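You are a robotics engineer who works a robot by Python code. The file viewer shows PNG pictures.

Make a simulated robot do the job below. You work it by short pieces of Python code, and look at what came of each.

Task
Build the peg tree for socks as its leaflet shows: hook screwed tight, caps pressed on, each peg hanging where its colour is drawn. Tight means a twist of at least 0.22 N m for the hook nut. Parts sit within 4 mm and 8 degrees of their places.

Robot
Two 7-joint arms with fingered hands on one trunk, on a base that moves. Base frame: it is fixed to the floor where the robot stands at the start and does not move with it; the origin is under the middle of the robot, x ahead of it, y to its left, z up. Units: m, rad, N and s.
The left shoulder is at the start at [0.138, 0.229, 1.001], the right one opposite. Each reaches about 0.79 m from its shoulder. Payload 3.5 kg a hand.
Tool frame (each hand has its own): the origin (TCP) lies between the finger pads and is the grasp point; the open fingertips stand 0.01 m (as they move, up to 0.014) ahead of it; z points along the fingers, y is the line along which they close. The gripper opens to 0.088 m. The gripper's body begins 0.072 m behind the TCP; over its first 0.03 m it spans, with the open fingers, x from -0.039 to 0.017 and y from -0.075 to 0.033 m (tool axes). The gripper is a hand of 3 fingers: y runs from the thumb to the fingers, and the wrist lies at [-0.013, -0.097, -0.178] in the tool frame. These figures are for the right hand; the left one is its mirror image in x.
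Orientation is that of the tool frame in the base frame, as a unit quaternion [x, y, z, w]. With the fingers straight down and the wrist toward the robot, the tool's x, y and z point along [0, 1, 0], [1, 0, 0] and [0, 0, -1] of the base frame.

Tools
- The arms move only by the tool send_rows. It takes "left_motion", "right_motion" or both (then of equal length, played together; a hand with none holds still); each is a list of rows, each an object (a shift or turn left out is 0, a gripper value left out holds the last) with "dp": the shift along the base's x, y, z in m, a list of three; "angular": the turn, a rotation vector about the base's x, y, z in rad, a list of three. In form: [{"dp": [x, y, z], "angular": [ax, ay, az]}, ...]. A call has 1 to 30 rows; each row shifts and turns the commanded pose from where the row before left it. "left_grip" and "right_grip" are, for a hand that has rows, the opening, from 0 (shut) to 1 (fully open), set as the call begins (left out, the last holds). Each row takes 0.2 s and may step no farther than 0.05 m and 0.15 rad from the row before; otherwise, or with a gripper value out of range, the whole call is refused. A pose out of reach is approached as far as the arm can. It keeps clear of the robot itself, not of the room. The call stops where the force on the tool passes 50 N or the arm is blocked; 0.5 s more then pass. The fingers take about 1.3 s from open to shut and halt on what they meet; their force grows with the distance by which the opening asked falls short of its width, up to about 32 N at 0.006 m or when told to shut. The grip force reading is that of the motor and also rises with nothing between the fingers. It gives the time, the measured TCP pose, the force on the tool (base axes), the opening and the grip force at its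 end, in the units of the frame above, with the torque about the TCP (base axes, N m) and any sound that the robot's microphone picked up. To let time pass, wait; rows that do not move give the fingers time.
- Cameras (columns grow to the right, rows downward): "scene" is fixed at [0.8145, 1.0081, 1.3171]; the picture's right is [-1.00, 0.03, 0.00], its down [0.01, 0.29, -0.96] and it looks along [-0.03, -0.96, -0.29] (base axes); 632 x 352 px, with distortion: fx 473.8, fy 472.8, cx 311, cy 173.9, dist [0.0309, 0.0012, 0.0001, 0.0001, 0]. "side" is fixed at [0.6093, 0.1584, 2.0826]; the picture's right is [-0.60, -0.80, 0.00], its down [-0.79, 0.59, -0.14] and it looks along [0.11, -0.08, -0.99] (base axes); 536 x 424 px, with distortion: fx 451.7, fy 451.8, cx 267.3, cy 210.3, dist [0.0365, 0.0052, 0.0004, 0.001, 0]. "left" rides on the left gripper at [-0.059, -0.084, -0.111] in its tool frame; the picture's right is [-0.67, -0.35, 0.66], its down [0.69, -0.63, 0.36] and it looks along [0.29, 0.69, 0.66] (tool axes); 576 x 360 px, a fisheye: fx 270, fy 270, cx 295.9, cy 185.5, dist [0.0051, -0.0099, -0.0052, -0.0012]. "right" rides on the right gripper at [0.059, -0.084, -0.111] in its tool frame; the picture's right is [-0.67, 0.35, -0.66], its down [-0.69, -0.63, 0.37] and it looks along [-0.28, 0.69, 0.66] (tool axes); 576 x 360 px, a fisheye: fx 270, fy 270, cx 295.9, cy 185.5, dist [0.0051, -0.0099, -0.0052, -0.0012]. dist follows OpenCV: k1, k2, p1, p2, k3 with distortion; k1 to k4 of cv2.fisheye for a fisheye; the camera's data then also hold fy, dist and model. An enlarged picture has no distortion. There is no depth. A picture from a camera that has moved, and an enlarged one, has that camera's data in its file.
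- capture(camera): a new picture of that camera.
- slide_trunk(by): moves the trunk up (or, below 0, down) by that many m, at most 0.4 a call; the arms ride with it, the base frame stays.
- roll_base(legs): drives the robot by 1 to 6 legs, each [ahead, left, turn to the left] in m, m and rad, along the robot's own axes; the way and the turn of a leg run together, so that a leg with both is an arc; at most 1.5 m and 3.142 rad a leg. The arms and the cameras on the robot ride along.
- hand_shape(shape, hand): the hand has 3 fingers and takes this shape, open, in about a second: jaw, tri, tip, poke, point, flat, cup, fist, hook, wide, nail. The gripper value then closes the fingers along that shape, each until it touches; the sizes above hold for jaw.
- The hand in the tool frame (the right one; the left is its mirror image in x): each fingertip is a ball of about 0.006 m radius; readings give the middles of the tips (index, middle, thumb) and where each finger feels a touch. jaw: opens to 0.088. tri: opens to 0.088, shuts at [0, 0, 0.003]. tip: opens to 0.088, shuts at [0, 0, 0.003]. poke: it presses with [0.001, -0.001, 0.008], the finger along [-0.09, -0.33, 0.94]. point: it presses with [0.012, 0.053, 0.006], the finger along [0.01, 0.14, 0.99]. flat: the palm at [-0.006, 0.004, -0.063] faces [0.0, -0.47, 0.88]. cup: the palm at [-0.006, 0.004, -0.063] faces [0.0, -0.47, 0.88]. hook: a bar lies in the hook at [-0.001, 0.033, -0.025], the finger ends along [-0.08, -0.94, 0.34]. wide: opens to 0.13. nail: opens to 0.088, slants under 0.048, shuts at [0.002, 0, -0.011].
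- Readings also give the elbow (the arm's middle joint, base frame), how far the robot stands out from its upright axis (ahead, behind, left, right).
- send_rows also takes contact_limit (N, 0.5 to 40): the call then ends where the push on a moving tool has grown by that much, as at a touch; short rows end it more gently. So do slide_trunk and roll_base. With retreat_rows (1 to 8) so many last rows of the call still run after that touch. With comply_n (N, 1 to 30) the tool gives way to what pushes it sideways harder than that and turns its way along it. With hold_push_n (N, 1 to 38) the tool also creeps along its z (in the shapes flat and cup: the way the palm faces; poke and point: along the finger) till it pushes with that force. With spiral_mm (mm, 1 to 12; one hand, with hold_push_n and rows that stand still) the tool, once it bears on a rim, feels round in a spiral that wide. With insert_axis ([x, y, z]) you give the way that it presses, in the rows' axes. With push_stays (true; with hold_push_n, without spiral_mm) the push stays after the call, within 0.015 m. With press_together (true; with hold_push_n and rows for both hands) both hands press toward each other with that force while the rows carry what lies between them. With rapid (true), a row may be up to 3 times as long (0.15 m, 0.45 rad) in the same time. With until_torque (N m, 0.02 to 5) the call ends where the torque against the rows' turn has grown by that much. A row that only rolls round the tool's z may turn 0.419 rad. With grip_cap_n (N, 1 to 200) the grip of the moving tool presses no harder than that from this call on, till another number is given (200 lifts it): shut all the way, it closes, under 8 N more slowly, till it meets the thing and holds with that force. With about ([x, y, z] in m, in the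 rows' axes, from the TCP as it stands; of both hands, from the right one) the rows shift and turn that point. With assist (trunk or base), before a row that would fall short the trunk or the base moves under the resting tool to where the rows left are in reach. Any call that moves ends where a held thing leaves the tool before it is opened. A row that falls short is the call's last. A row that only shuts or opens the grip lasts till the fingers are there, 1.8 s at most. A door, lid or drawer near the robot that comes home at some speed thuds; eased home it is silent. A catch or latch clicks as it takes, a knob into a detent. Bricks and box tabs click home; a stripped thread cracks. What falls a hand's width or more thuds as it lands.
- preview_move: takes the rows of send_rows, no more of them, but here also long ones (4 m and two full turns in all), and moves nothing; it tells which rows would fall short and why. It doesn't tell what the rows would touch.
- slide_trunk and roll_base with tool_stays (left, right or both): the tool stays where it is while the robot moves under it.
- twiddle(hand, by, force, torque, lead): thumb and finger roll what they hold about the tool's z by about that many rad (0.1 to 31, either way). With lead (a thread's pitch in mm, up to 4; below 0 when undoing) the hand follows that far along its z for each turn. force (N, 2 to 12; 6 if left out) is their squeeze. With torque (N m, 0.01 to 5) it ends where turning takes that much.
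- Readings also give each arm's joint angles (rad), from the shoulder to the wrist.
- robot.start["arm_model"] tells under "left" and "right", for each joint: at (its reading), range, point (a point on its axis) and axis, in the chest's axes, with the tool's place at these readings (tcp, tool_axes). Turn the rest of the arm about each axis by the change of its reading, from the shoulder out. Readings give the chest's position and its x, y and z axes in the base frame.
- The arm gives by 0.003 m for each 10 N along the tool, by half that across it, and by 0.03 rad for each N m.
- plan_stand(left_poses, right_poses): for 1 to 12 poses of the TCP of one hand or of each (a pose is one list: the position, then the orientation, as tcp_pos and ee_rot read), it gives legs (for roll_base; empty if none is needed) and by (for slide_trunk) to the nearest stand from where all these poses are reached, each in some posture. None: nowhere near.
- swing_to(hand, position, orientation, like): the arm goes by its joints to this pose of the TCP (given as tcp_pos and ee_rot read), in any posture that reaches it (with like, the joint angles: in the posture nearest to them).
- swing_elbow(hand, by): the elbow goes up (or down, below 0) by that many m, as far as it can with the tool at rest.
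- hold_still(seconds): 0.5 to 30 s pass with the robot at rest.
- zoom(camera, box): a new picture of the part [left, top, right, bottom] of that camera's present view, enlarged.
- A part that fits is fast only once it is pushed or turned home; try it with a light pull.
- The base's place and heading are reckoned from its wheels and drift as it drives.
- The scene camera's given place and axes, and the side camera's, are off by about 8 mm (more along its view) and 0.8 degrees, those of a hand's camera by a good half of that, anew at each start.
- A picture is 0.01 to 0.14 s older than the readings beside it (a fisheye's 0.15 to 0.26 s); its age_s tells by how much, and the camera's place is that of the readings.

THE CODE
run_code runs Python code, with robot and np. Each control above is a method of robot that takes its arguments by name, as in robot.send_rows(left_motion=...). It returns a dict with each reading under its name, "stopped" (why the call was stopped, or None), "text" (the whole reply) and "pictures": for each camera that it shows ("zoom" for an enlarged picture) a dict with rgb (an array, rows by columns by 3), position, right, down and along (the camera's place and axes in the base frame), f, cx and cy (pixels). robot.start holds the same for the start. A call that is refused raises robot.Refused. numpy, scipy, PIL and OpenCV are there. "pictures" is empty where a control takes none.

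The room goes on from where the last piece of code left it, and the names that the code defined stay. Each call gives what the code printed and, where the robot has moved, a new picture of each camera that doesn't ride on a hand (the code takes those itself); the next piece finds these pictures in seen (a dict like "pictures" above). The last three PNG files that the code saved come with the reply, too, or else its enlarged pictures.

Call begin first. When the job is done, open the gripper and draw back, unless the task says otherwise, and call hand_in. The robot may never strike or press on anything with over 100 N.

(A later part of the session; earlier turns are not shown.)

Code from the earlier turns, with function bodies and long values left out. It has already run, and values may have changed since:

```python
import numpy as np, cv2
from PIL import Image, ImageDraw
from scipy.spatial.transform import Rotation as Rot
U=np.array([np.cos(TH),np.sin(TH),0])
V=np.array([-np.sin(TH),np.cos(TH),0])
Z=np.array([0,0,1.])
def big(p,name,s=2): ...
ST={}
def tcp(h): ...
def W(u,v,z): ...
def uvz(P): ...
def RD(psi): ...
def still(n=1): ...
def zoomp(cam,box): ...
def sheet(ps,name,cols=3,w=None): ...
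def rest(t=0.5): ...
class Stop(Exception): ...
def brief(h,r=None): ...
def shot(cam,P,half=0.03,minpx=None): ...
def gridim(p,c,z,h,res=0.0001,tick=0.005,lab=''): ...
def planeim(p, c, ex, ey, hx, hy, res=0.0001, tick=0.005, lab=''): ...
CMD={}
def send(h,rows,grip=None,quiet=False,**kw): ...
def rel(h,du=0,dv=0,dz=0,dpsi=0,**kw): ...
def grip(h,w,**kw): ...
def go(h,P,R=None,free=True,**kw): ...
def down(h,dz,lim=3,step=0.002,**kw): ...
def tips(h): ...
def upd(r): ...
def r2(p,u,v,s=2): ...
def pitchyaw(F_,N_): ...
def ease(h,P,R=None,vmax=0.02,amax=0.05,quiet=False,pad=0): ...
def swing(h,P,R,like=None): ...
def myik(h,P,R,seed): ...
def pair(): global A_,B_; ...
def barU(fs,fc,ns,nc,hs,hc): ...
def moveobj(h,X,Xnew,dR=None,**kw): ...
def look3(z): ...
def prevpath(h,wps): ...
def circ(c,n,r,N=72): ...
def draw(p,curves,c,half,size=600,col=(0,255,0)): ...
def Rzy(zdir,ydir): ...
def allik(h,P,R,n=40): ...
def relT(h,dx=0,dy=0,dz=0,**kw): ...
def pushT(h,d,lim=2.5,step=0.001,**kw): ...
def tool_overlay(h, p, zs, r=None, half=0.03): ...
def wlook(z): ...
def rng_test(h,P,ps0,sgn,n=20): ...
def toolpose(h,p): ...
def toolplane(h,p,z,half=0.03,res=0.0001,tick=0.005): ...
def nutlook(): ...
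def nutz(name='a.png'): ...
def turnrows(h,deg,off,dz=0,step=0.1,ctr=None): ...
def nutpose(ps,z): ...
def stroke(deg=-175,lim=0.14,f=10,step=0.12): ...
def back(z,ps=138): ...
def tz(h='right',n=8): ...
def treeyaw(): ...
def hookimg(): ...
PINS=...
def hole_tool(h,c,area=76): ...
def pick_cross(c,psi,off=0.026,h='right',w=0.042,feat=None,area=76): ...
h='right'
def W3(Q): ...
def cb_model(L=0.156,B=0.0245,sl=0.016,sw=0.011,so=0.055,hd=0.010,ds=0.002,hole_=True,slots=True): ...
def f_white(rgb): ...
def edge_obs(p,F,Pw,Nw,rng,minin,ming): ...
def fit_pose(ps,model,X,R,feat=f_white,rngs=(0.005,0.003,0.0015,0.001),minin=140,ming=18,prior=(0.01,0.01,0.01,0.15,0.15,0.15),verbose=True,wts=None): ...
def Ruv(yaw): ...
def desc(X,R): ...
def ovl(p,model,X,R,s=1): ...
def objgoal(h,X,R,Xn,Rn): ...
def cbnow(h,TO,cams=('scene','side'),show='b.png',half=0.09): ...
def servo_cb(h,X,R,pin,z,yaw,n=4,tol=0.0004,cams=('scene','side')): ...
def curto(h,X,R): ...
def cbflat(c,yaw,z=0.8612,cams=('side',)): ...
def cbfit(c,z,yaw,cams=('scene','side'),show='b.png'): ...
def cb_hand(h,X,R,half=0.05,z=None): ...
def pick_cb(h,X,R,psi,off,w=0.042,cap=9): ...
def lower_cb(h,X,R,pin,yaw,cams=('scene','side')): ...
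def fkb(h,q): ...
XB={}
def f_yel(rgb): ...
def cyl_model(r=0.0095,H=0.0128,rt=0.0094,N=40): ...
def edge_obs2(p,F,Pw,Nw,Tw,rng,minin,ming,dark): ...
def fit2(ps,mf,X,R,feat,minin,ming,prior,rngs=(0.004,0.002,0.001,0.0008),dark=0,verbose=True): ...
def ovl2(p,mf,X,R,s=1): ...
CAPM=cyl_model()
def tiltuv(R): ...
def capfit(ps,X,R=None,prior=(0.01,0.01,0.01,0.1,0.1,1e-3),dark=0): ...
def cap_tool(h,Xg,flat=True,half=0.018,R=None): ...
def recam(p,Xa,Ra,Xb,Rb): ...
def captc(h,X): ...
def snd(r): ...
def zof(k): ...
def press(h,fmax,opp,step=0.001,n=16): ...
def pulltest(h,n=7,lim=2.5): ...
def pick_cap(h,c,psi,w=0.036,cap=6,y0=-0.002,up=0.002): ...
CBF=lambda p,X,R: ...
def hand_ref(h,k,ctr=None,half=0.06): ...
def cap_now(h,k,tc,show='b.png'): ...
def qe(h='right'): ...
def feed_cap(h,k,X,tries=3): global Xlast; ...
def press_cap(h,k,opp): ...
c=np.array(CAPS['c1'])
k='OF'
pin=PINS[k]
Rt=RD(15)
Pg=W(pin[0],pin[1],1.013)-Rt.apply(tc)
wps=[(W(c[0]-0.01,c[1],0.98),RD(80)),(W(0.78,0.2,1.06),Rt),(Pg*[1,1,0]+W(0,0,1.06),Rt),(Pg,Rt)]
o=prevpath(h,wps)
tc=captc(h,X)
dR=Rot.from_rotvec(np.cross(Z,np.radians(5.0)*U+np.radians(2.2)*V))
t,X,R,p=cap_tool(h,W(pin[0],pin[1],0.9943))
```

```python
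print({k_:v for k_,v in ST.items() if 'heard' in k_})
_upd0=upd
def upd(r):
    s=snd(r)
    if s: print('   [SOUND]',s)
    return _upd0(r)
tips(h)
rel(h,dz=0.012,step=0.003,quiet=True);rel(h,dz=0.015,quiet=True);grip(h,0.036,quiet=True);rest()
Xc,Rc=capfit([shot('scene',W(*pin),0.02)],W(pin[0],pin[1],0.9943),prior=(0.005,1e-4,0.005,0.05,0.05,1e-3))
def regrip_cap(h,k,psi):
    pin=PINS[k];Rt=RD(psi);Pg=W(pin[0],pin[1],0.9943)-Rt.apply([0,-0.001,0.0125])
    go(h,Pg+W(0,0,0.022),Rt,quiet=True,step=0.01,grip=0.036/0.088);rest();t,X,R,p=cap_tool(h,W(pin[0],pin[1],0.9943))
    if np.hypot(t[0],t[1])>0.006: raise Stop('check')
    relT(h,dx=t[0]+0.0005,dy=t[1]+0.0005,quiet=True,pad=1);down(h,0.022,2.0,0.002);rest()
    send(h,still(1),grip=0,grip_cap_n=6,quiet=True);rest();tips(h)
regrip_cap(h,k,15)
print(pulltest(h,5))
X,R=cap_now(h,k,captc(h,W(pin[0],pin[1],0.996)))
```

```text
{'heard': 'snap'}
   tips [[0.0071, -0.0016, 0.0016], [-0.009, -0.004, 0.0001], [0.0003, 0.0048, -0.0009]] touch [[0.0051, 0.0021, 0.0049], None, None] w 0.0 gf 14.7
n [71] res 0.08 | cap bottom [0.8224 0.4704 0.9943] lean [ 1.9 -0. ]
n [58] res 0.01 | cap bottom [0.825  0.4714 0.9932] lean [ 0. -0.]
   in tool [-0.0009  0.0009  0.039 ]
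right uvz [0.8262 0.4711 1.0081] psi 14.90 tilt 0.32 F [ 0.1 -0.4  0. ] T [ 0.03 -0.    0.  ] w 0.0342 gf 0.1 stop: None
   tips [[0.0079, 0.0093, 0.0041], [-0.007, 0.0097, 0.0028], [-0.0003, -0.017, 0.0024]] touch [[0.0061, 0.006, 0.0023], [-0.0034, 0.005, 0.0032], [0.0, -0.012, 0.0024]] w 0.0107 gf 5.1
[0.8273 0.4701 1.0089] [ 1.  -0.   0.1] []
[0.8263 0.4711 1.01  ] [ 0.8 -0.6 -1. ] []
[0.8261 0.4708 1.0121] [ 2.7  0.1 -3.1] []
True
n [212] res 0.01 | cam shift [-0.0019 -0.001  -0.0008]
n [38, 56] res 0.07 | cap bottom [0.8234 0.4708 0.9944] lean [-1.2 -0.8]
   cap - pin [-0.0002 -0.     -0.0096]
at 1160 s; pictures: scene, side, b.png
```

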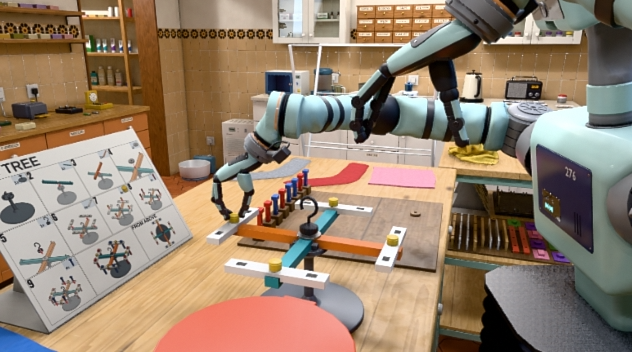

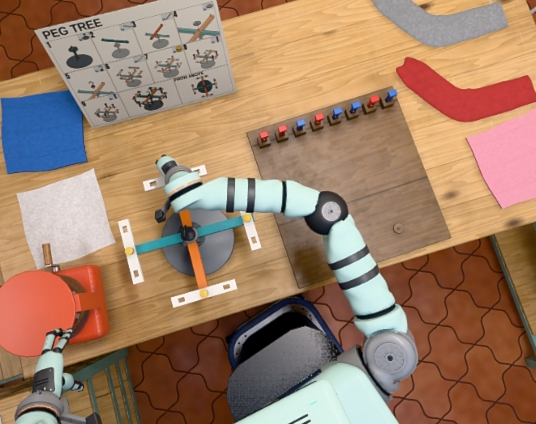

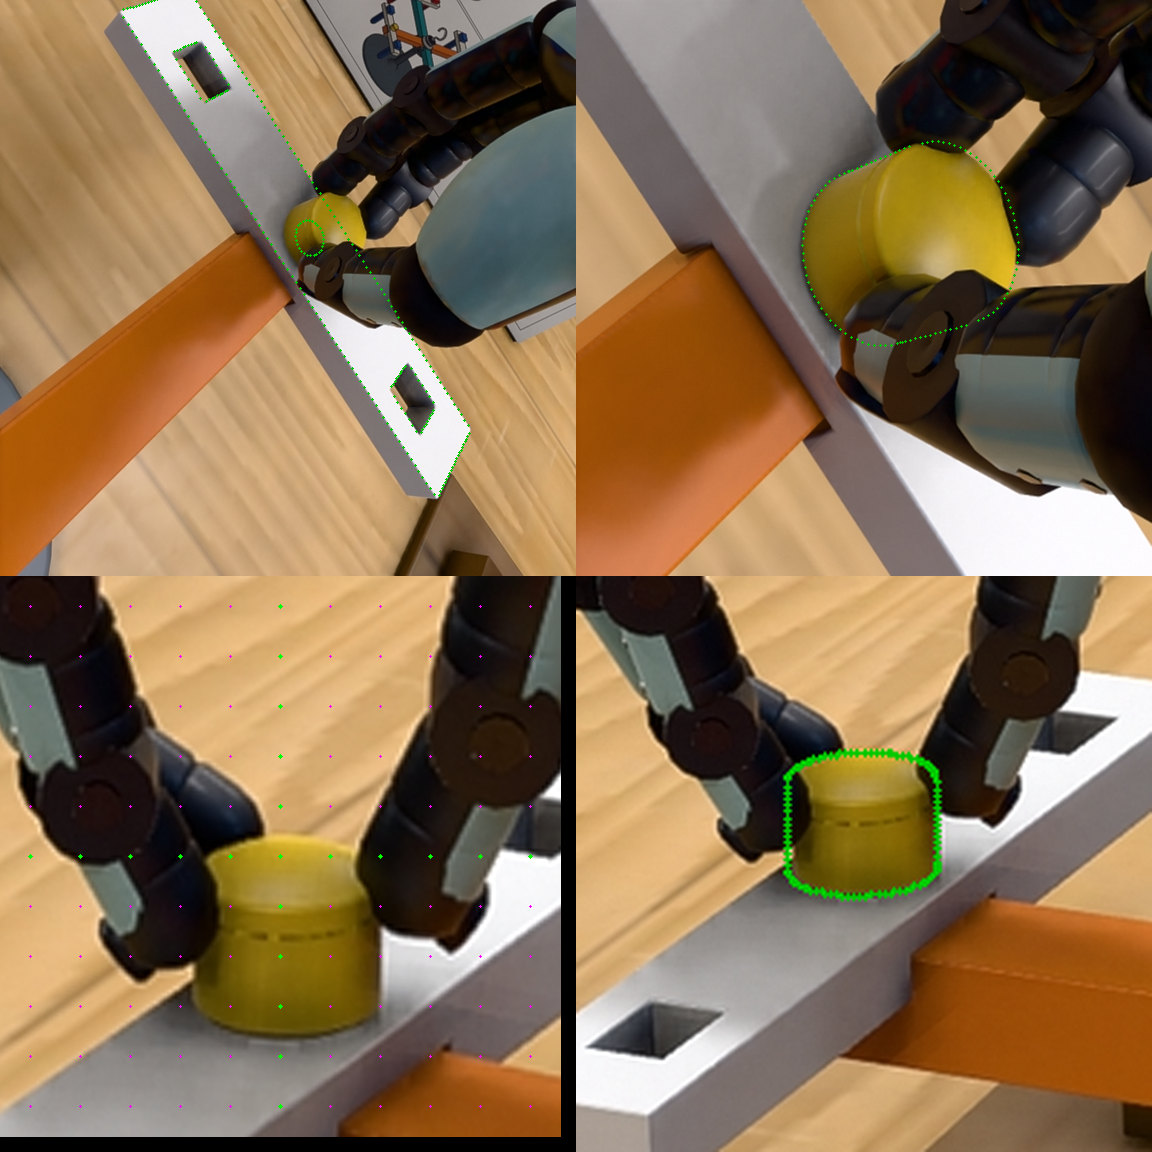

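```python
rel(h,dz=-0.0045,quiet=True,step=0.001,pad=3);print(np.round(uvz(np.array(ST['right_mean force'])),1))
for i in range(9):
    F=uvz(np.array(ST['right_mean force']));d=np.clip(F[:2]*0.0003,-0.0006,0.0006)
    r=rel(h,du=d[0],dv=d[1],dz=0.0007 if i>0 else 0,quiet=True,pad=4);F=uvz(np.array(ST['right_mean force']));print(np.round(uvz(tcp(h)),4),np.round(F,1))
    if F[2]<-2.5 and np.hypot(F[0],F[1])<1.3 or F[2]<-3.8: break
X,R=cap_now(h,k,captc(h,W(pin[0],pin[1],0.996)))
```

```text
[ 2.1 -0.1  2.5]
[0.8254 0.4717 1.0082] [ 1.7 -0.2  2.6]
[0.8257 0.4718 1.0084] [ 0.8 -0.   2. ]
[0.8268 0.4706 1.0099] [-0.2 -0.4  0.8]
[0.8268 0.4706 1.0098] [-0.4 -0.4  2.3]
[0.828  0.4713 1.0098] [0.3 0.9 1.1]
[0.828  0.4714 1.0098] [0.3 0.2 1.4]
[0.827  0.4714 1.0111] [ 0.2  0.4 -0.2]
[0.8273 0.4716 1.0113] [-0.8  0.  -0.7]
[0.8271 0.4709 1.0117] [-1.6 -0.2 -1.1]
n [218] res 0.00 | cam shift [-0.0027  0.0004 -0.0004]
n [38, 65] res 0.09 | cap bottom [0.8234 0.4707 0.9944] lean [-1.2 -0.7]
   cap - pin [-0.0002 -0.0001 -0.0096]
at 1172 s; pictures: scene, side, b.png
```

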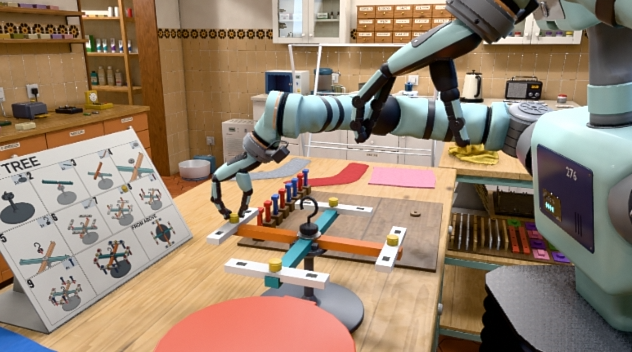

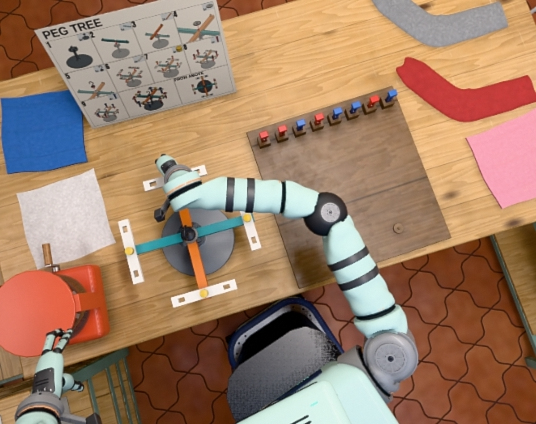

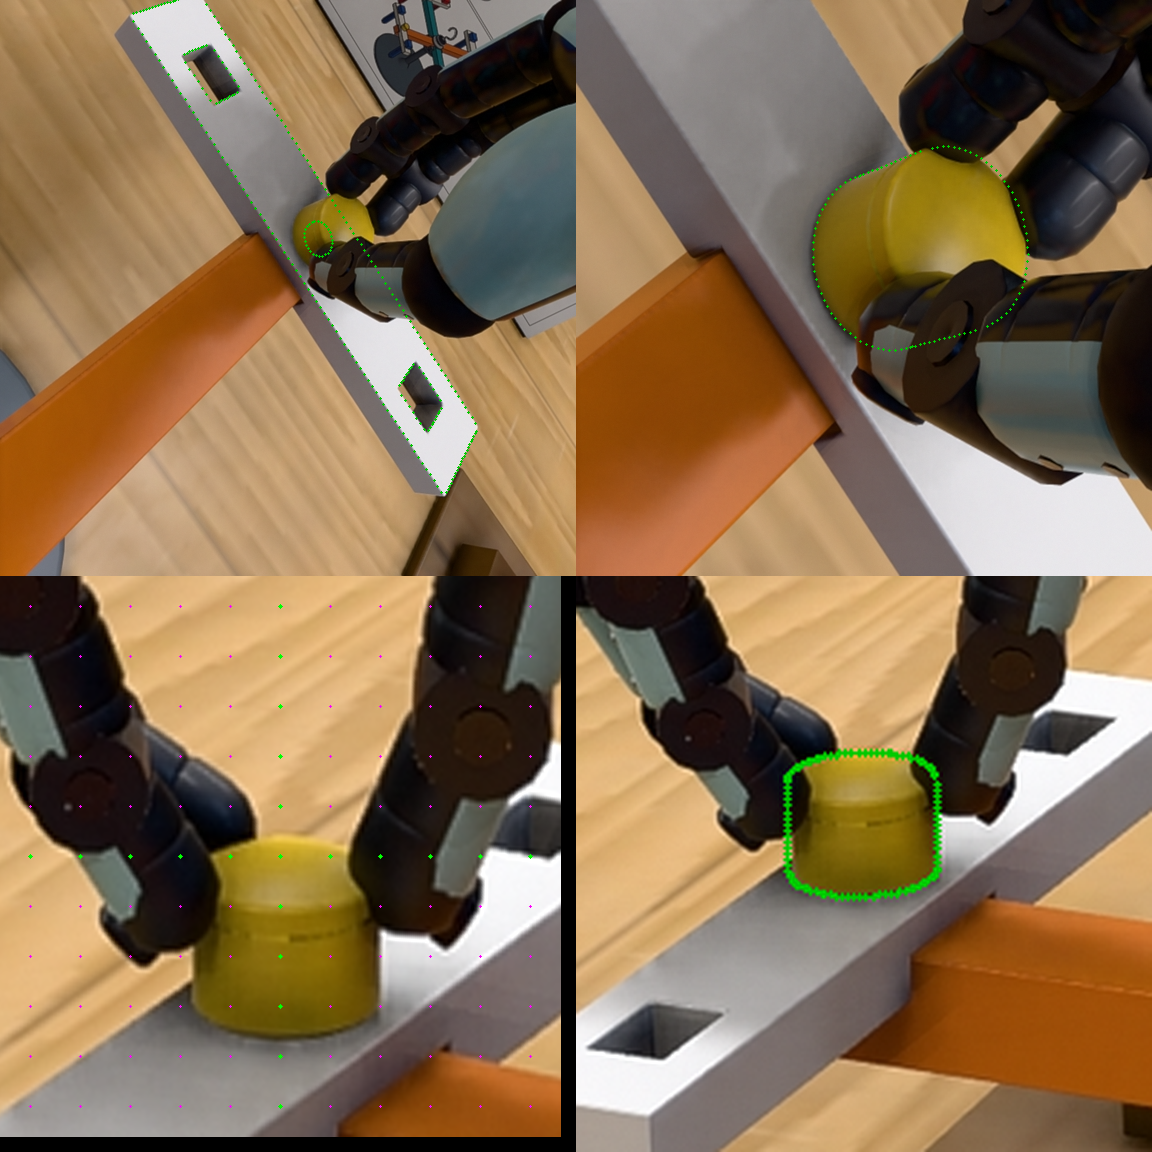

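```python
grip(h,0.034,quiet=True);rest()
go(h,W(0.8258,0.4712,1.0055),RD(15),quiet=True,step=0.002,contact_limit=2.0);rest();brief(h)
send(h,still(1),grip=0,grip_cap_n=7,quiet=True);send(h,still(4),quiet=True);tips(h)
for i in range(10):
    F=uvz(np.array(ST['right_mean force']));d=np.clip(F[:2]*0.0002,-0.0005,0.0005)
    r=rel(h,du=d[0],dv=d[1],dz=0.0008 if i>1 else 0,quiet=True,pad=4);F=uvz(np.array(ST['right_mean force']));print(np.round(uvz(tcp(h)),4),np.round(F,1))
    if F[2]<-2.5 and np.hypot(F[0],F[1])<1.3 or F[2]<-3.8: break
X,R=cap_now(h,k,captc(h,W(pin[0],pin[1],0.996)))
```

```text
right uvz [0.8268 0.4718 1.0066] psi 15.14 tilt 0.26 F [ 0.3 -0.1  0.2] T [ 0.    0.02 -0.02] w 0.0321 gf 0.0 stop: None
   tips [[0.0078, 0.0069, 0.0036], [-0.0064, 0.0102, 0.0031], [0.0002, -0.0159, 0.0018]] touch [[0.006, 0.0039, 0.0026], [-0.0062, 0.006, 0.002], [-0.0003, -0.0119, 0.0013]] w 0.01 gf 5.0
[0.8273 0.4719 1.0063] [ 1.4  0.8 -0.2]
[0.827  0.4718 1.0076] [-0.2  1.5 -0.2]
[0.827  0.4718 1.0072] [-0.4  1.6  0.1]
[0.827  0.4723 1.0076] [-1.   0.8 -1.9]
[0.8278 0.4729 1.0078] [-2.3  0.4 -4. ]
n [210] res 0.01 | cam shift [-0.0009 -0.0003 -0.0011]
n [26, 47] res 0.09 | cap bottom [0.8229 0.4707 0.9945] lean [ 0.9 -0.2]
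   cap - pin [-0.0007 -0.0001 -0.0095]
at 1184 s; pictures: scene, side, b.png
```

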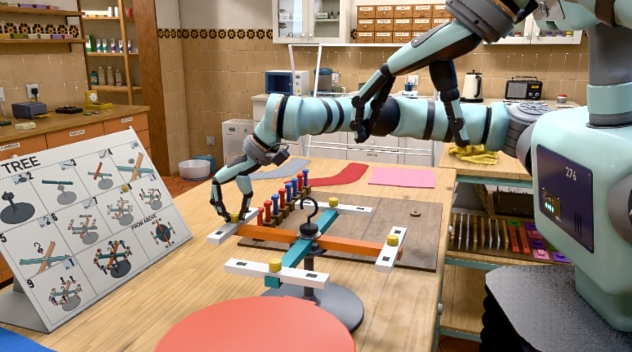

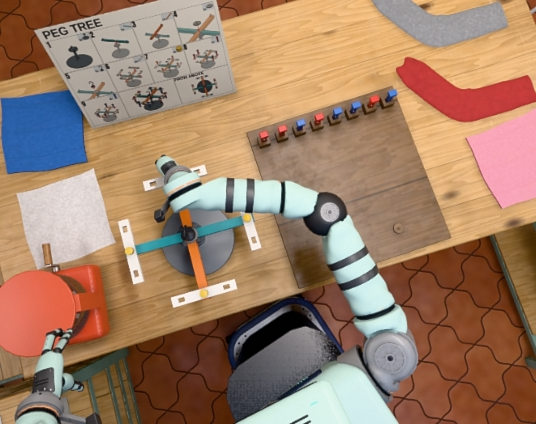

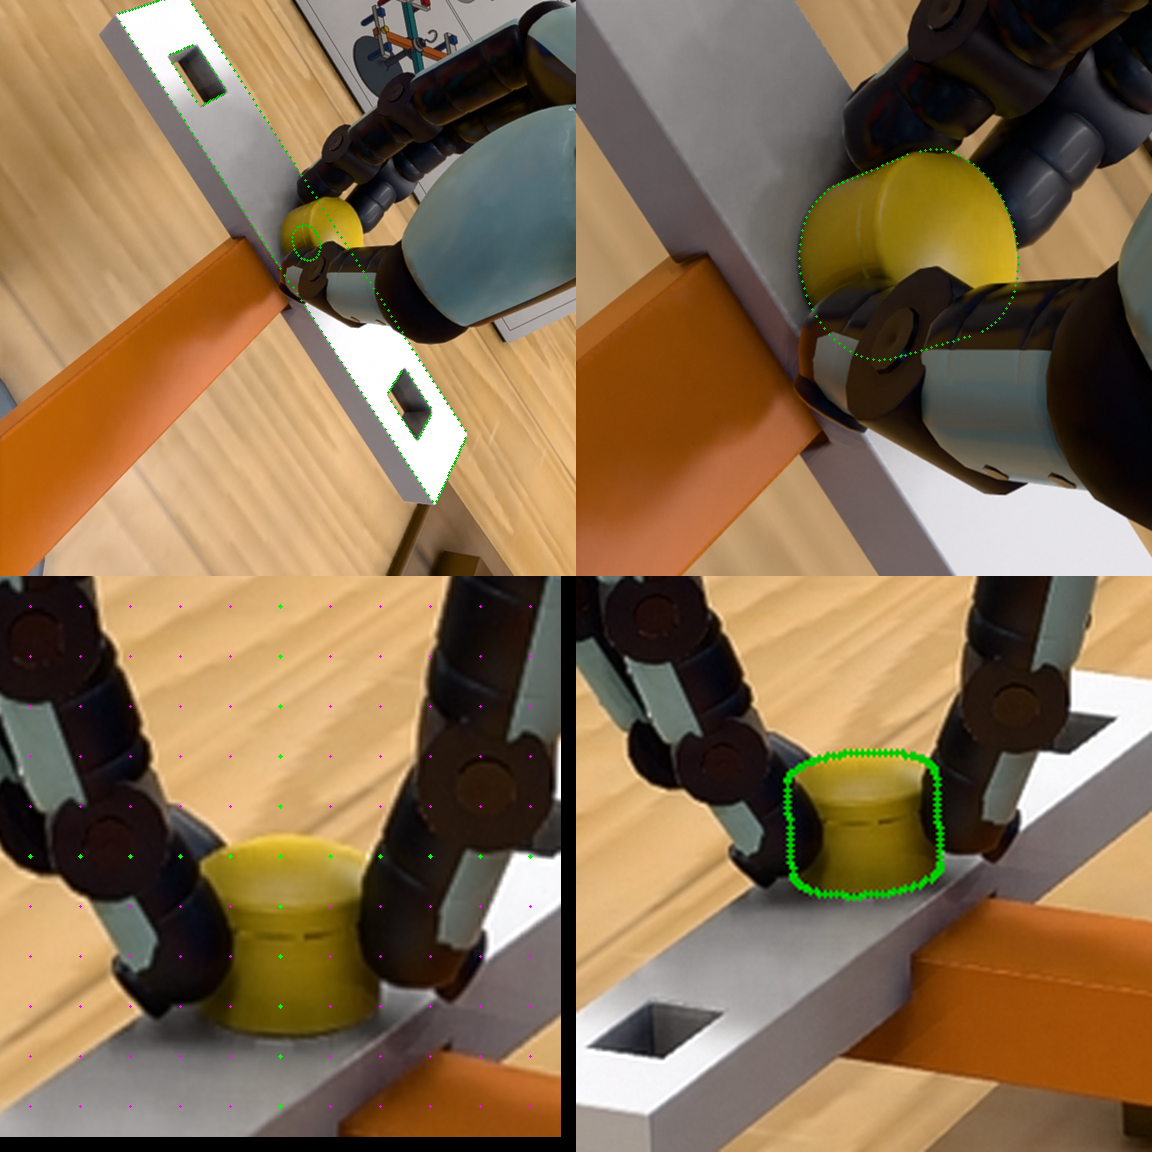

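```python
rel(h,dz=-0.002,du=-0.0005,quiet=True);grip(h,0.036,quiet=True);rest();rel(h,dz=0.03,step=0.008,quiet=True);rel(h,dz=0.03,quiet=True)
go(h,W(0.76,0.17,1.06),RD(0),quiet=True);go(h,W(0.72,0.12,1.03),RD(0),quiet=True);rest();qe()
for k_,yw in(('TL',-2.7),('TR',-2.7),('OF',87.3),('ON',87.3)):
    print(k_,end=' ');XB[k_]=cbfit(PINS[k_],0.994,yw,show=None)
big(zoomp('scene',[30,195,200,300]),'a.png')
big(zoomp('side',[80,30,230,125]),'b.png')
p=shot('side',W(0.879,0.04,0.92),0.2)
planeim(p,[0.879,0.04,0.925],[0,-1,0],[1,0,0],0.21,0.04,res=0.0003,tick=0.03).save('c.png')
```

```text
q [ 1.42  1.78 -1.1   2.16  1.69 -1.4   1.51] elbow [ 0.437 -0.117  1.215]
TL n [250, 255] med res mm 0.096 | c [0.6856 0.622  0.9941] yaw -2.29 pitch(+x up) -0.13 roll(+y up) -0.40
TR n [229, 262] med res mm 0.079 | c [0.6718 0.3341 0.9944] yaw -1.30 pitch(+x up) -0.14 roll(+y up) -0.81
OF n [243, 256] med res mm 0.064 | c [0.8229 0.4699 0.994 ] yaw 87.45 pitch(+x up) -0.08 roll(+y up) -0.27
ON n [250, 262] med res mm 0.095 | c [0.5356 0.486  0.9943] yaw 87.42 pitch(+x up) -0.09 roll(+y up) -0.06
at 1193 s; pictures: scene, side, a.png, b.png, c.png
```

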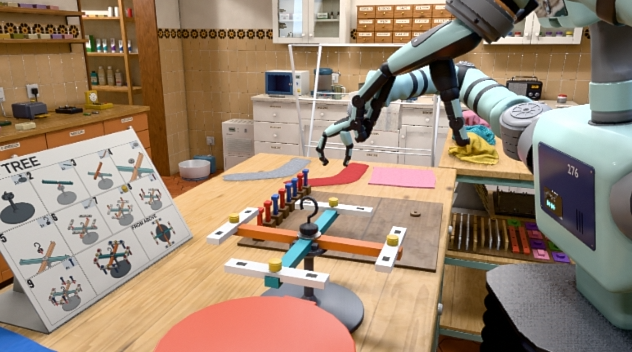

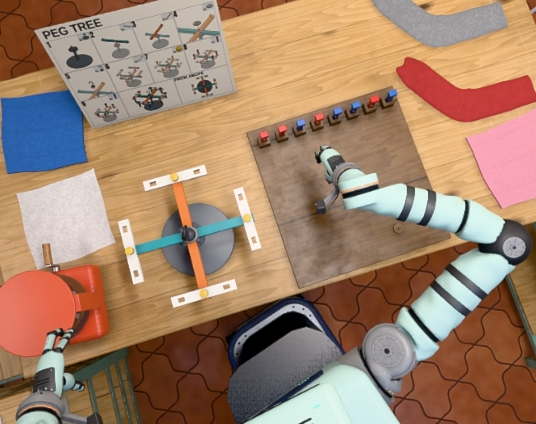

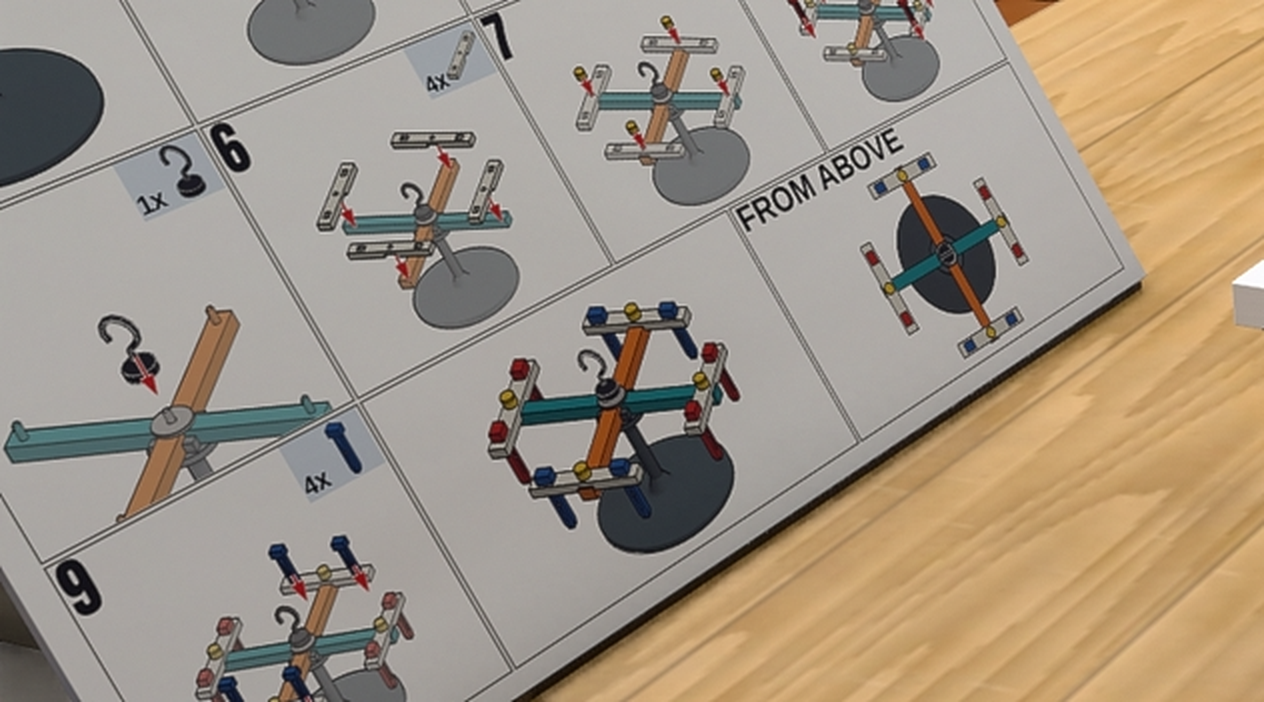

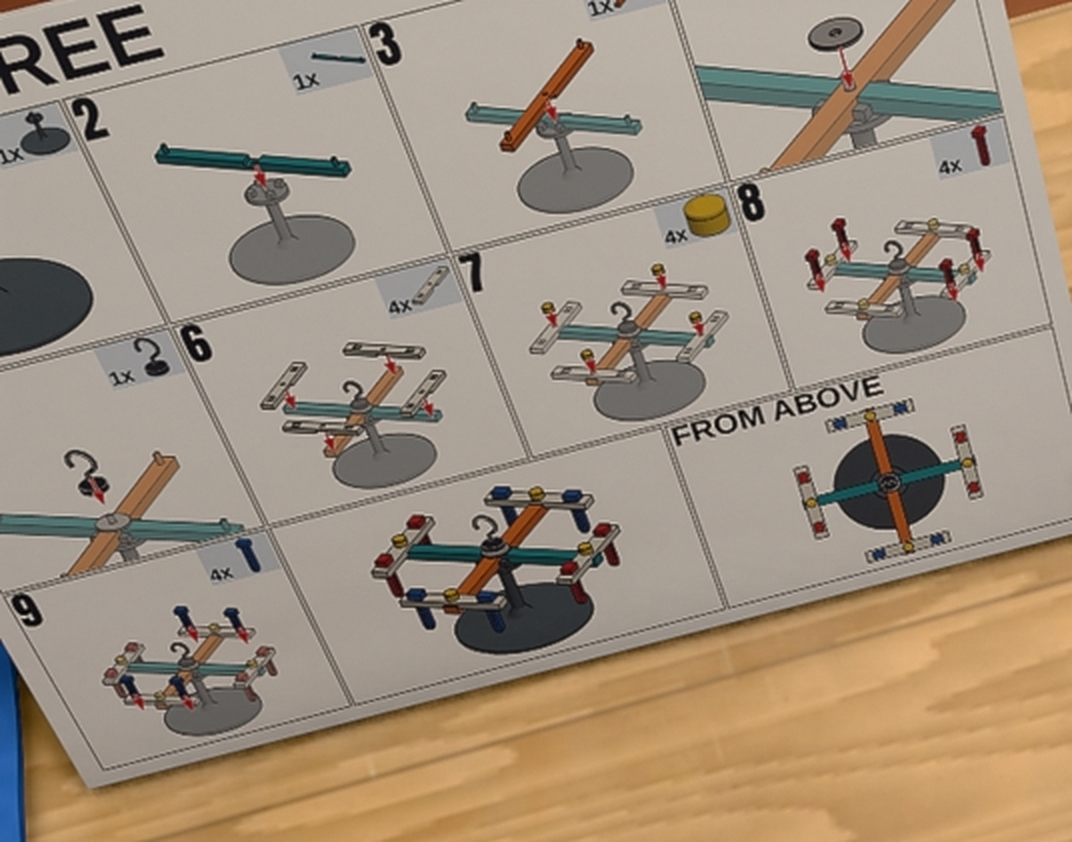

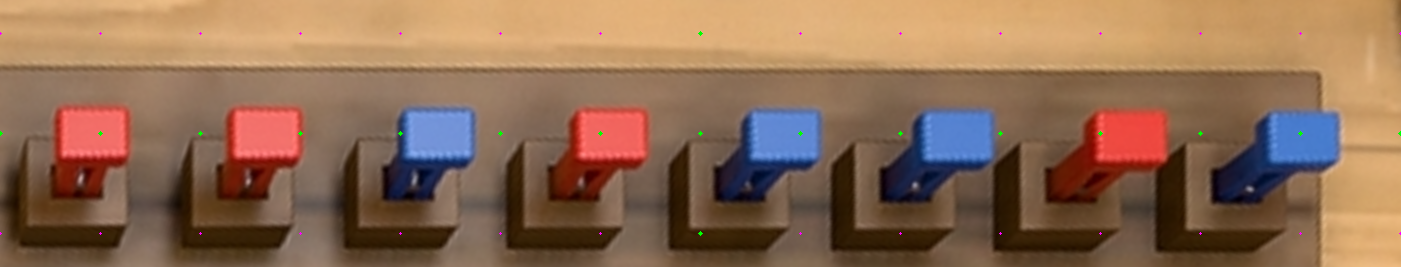

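```python
PEGV=[0.2221,0.1705,0.1189,0.067,0.0151,-0.0365,-0.0887,-0.1403];PEGC='rrbrbbrb'
PEGS=[np.array([0.8793-0.00012*i,v,0.925]) for i,v in enumerate(PEGV)]
def slot(k,s): X,R=XB[k];return uvz(X+R.apply([0.055*s,0,0]))
for k_ in XB:
    for s in(1,-1): print(k_,s,np.round(slot(k_,s),4))
for i in(0,7): print(i,str(prevpath(h,[(W(*PEGS[i])+W(0,0,0.05),RD(0)),(W(*PEGS[i]),RD(0))]))[:200])
for k_,ps_ in(('TL',87.7),('TR',88.7),('OF',-2.5),('ON',-2.5)):
    for s in(1,-1):
        sl=slot(k_,s)
        print(k_,s,str(prevpath(h,[(W(*PEGS[1])+W(0,0,0.05),RD(0)),(W(0.76,0.2,1.10),RD(ps_)),(W(sl[0],sl[1],1.09),RD(ps_)),(W(sl[0],sl[1],1.0),RD(ps_))]))[:260])
```

```text
TL 1 [0.7405 0.6198 0.994 ]
TL -1 [0.6306 0.6242 0.9942]
TR 1 [0.7268 0.3328 0.9943]
TR -1 [0.6169 0.3353 0.9946]
OF 1 [0.8253 0.5248 0.9939]
OF -1 [0.8204 0.4149 0.9941]
ON 1 [0.5381 0.541  0.9942]
ON -1 [0.5331 0.4311 0.9944]
0 every row is in reach
7 every row is in reach
TL 1 right hand would fall short: row 3 (row 3: the arm is stretched; short by 0.008 m and 0.0 rad; another posture of the arm reaches the last pose; with assist the robot looks for a place from which the rows are in reach)
TL -1 every row is in reach
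TR 1 every row is in reach
TR -1 every row is in reach
OF 1 every row is in reach
OF -1 every row is in reach
ON 1 every row is in reach
ON -1 every row is in reach
at 1193 s; pictures: scene, side
```

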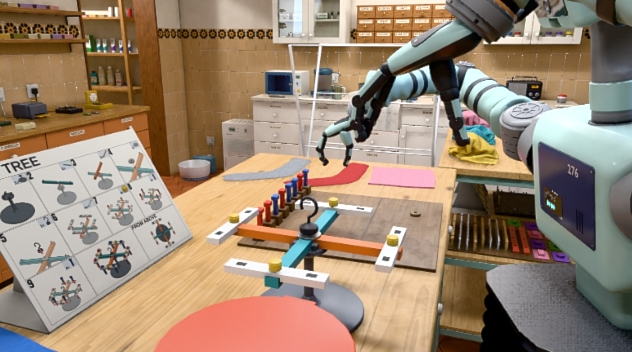

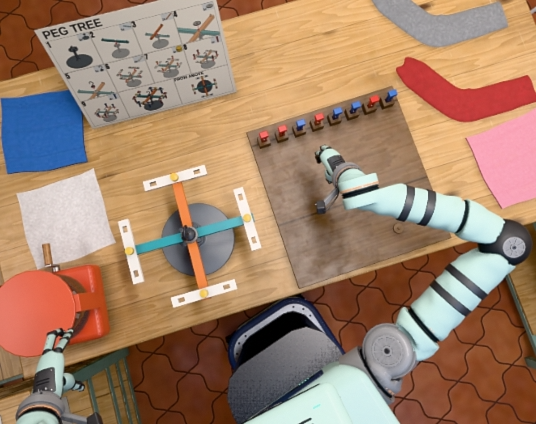

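```python
pg=PEGS[0]
go(h,W(pg[0],pg[1],1.0),RD(0),quiet=True,grip=0.034/0.088);go(h,W(pg[0],pg[1],0.952),RD(0),step=0.02,quiet=True);rest();qe()
pr=shot(h,W(pg[0],pg[1],0.90),0.04);psc=shot('scene',W(*PEGS[2])-W(0,0,0.025),0.04)
sheet([pr,gridim(pr,pg[:2],0.925,0.028,res=0.0001),planeim(pr,[pg[0]-0.0045,pg[1],0.897],[0,-1,0],[0,0,1],0.028,0.029),planeim(pr,[pg[0],pg[1]+0.007,0.897],[-1,0,0],[0,0,1],0.028,0.029)],'a.png',cols=2)
big(psc,'b.png')
```

```text
q [ 1.48  1.13 -1.2   1.44  1.47 -1.36  1.39] elbow [0.575 0.006 1.141]
at 1196 s; pictures: scene, side, a.png, b.png
```

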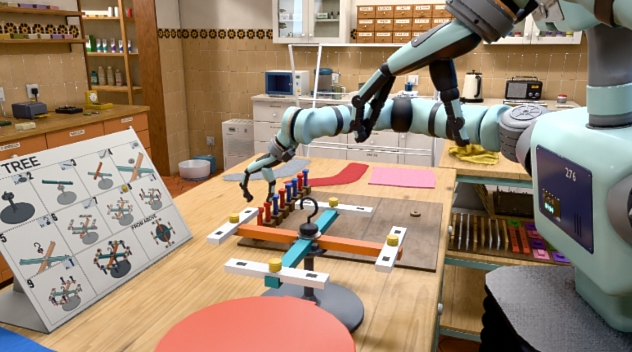

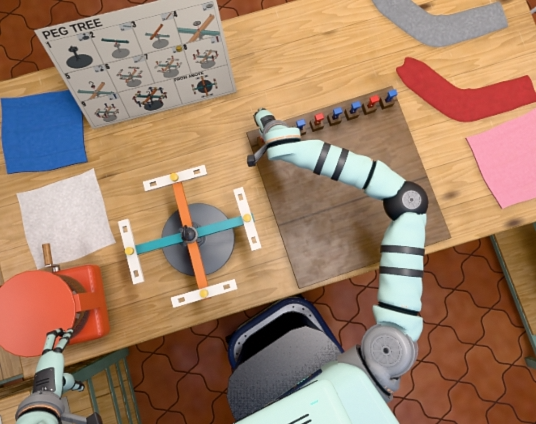

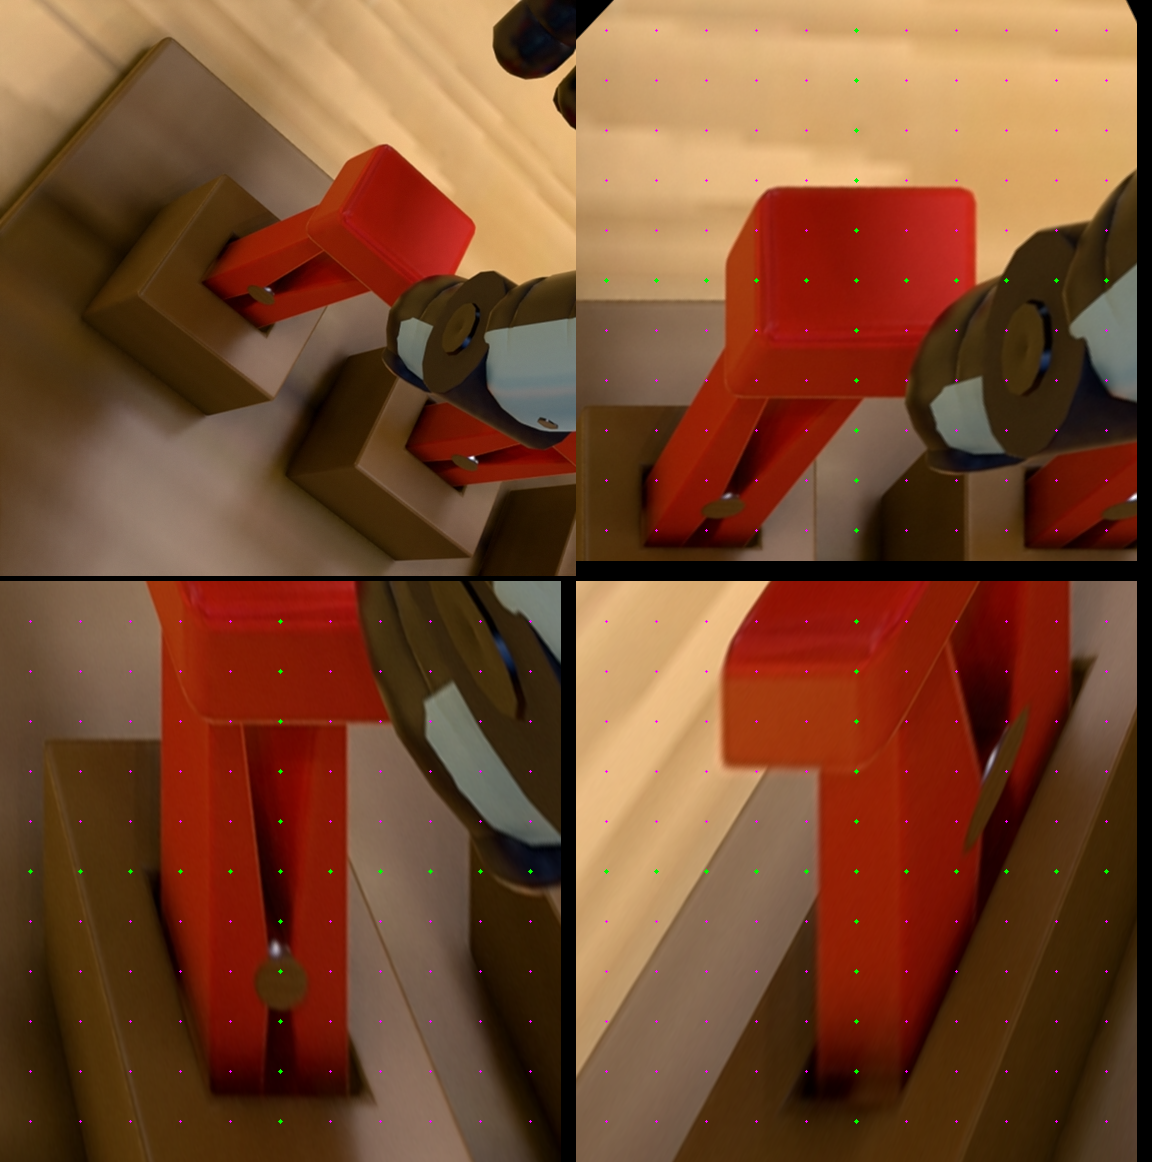

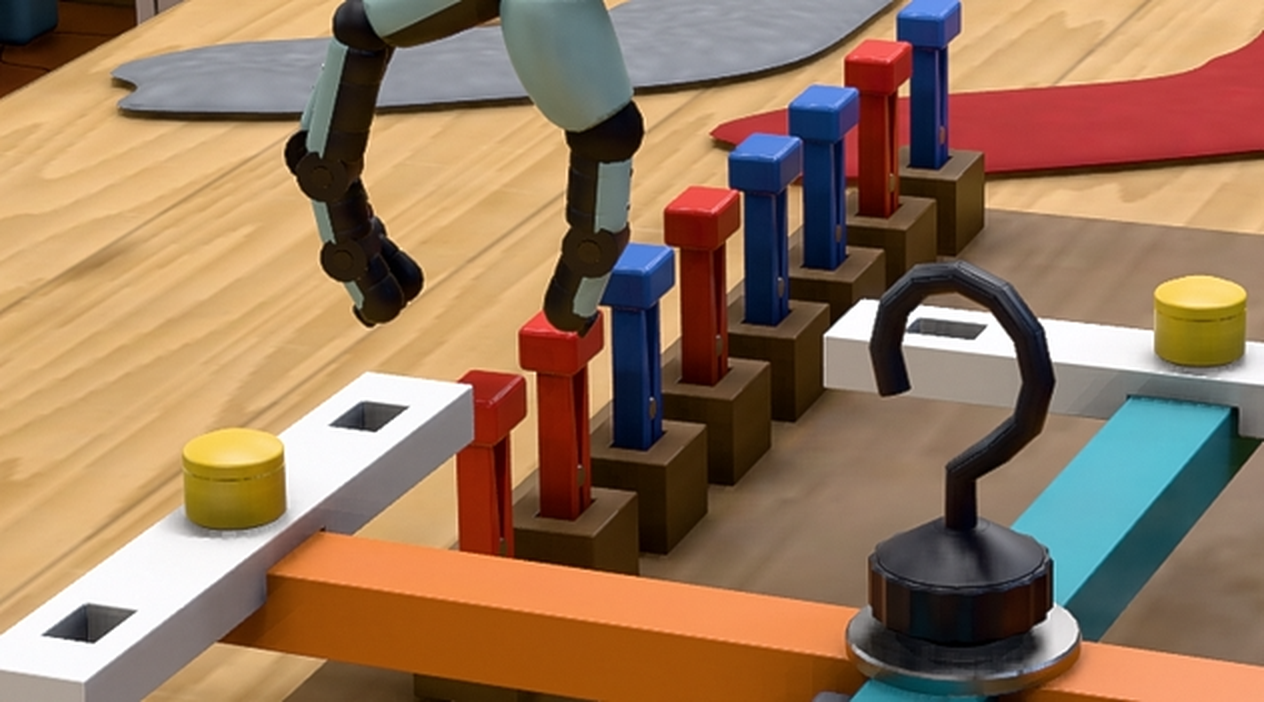

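```python
def f_red(rgb):
    a=np.asarray(rgb,float);return 255*np.clip((a[...,0]-a[...,1])/(a[...,0]+a[...,1]+20),0,1)
def f_blue(rgb):
    a=np.asarray(rgb,float);return 255*np.clip(1.8*(a[...,2]-a[...,1])/(a[...,2]+a[...,1]+20),0,1)
def boxes_model(boxes,zmin=-1):
    def m(p,X,R):
        c=R.inv().apply(np.array(p['position'])-X);P=[];Nn=[];T=[];own=[]
        for bi,(ctr,hs,rr) in enumerate(boxes):
            ctr=np.array(ctr);hs=np.array(hs);d=c-ctr
            for ax in range(3):
                a,b=[i for i in range(3) if i!=ax]
                for sa in(1,-1):
                    for sb in(1,-1):
                        if (sa*d[a]>hs[a])==(sb*d[b]>hs[b]): continue
                        t=np.eye(3)[ax]
                        for s in np.arange(-hs[ax]+0.0012,hs[ax]-0.001,0.001):
                            q=ctr.copy();q[ax]+=s;q[a]+=sa*(hs[a]-rr);q[b]+=sb*(hs[b]-rr)
                            n=np.cross(t,c-q);n/=np.linalg.norm(n);n*=np.sign(n[a]*sa+n[b]*sb)
                            P.append(q+rr*n);Nn.append(n);T.append(t);own.append(bi)
        P=np.array(P);Nn=np.array(Nn);T=np.array(T);own=np.array(own);keep=P[:,2]>zmin
        for bi,(ctr,hs,rr) in enumerate(boxes):
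            D=P+0.0005*Nn-c;lo=(np.array(ctr)-hs-0.0006-c)/D;hi=(np.array(ctr)+hs+0.0006-c)/D
            hit=np.minimum(lo,hi).max(1)<np.maximum(lo,hi).min(1)
            keep&=~(hit&(own!=bi))
        return P[keep],Nn[keep],T[keep]
    return m
PL=0.075
def peg_model(zmin=-1,L=None):
    L=PL if L is None else L
    return boxes_model([((0,0,-0.005),(0.0108,0.0077,0.005),0.0012),((0,0,-(0.010+L)/2),(0.00685,0.0043,(L-0.010)/2),0.0004)],zmin)
def pegdesc(X,R):
    x=uvz(R.apply([1,0,0]));return 'top %s tip %s yaw %.1f lean %s'%(np.round(uvz(X),4),np.round(uvz(X+R.apply([0,0,-PL])),4),np.degrees(np.arctan2(x[1],x[0])),tiltuv(R))
def pegfit(ps,col,X,R,zmin=-1,prior=(0.005,0.005,0.003,0.05,0.05,0.05),dark=0,rngs=(0.004,0.002,0.001,0.0008)):
    X,R=fit2(ps,peg_model(zmin),X,R,f_red if col=='r' else f_blue,100,30,prior,dark=dark,rngs=rngs);print(pegdesc(X,R));return X,R
X,R=pegfit([pr],'r',W(*pg),Ruv(90),zmin=-0.045)
psc=shot('scene',W(*PEGS[1])-W(0,0,0.025),0.04)
X2,R2=pegfit([psc],'r',W(*PEGS[1]),Ruv(90),zmin=-0.045,prior=(1e-4,0.005,0.005,1e-3,0.03,1e-3))
X3,R3=pegfit([psc],'b',W(*PEGS[2]),Ruv(90),zmin=-0.045,prior=(1e-4,0.005,0.005,1e-3,0.03,1e-3))
Pp,Rp=toolpose(h,pr);print(Rp.inv().apply(X-Pp))
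sheet([ovl2(pr,peg_model(-0.045),X,R),ovl2(psc,peg_model(-0.045),X2,R2),Image.fromarray(f_red(pr['rgb']).astype(np.uint8)),Image.fromarray(f_blue(psc['rgb']).astype(np.uint8))],'a.png',cols=2)
```

```text
n [99] res 0.05 | top [0.8791 0.2221 0.9284] tip [0.8775 0.2235 0.8535] yaw 90.6 lean [ 1.2 -1. ]
n [96] res 0.11 | top [0.8827 0.1597 0.9223] tip [0.8827 0.1592 0.8473] yaw 90.0 lean [0.  0.4]
n [84] res 0.22 | top [0.8835 0.1055 0.9212] tip [0.8835 0.1031 0.8462] yaw 90.0 lean [-0.   1.8]
[ 0.0013 -0.0012  0.0263]
at 1196 s; pictures: a.png
```

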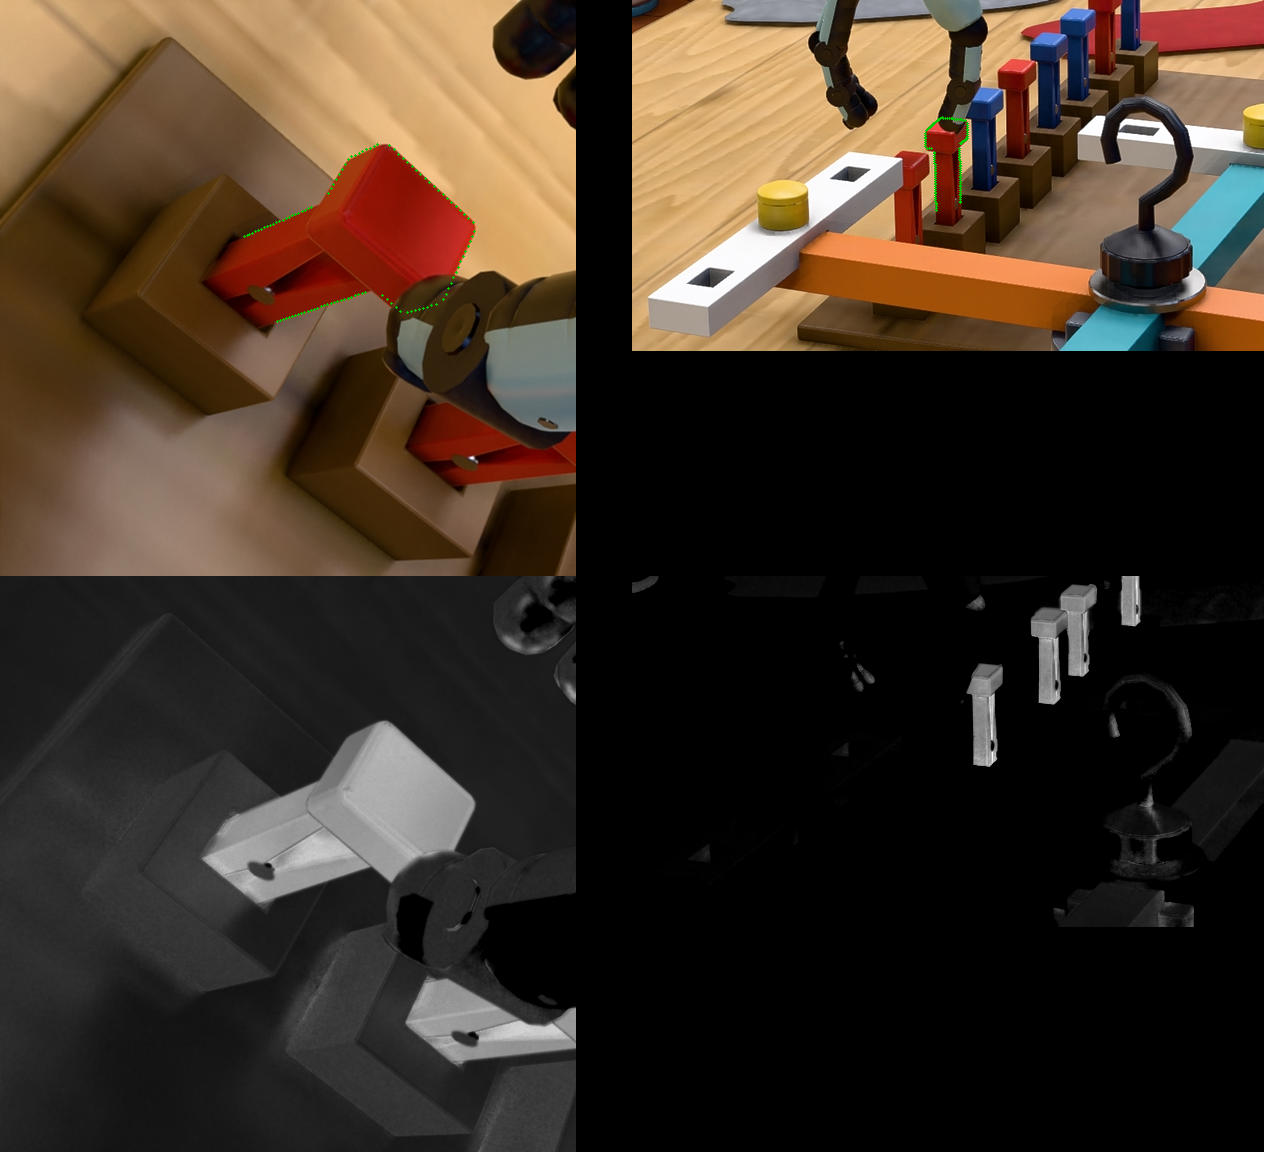

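```python
for i in(3,4,5,6,7):
    ps=[shot(c_,W(*PEGS[i])-W(0,0,0.025),0.04) for c_ in('scene','side')]
    pegfit(ps,PEGC[i],W(*PEGS[i]),Ruv(90),zmin=-0.045,rngs=(0.003,0.002,0.001,0.0008))
```

```text
n [117, 101] res 0.10 | top [0.8782 0.0665 0.9263] tip [0.8774 0.0671 0.8513] yaw 91.3 lean [ 0.6 -0.5]
n [79, 81] res 0.10 | top [0.8779 0.0145 0.926 ] tip [0.8772 0.0154 0.851 ] yaw 94.1 lean [ 0.5 -0.7]
n [79, 89] res 0.10 | top [ 0.8777 -0.0374  0.9257] tip [ 0.8764 -0.0357  0.8507] yaw 90.7 lean [ 1.  -1.2]
n [84, 107] res 0.15 | top [ 0.8773 -0.0892  0.9263] tip [ 0.8777 -0.0889  0.8513] yaw 89.6 lean [-0.3 -0.2]
n [87, 84] res 0.11 | top [ 0.8769 -0.1406  0.9267] tip [ 0.8773 -0.1411  0.8517] yaw 91.8 lean [-0.4  0.4]
at 1196 s; pictures: 2795_zoom.png, 2797_zoom.png, 2799_zoom.png
```

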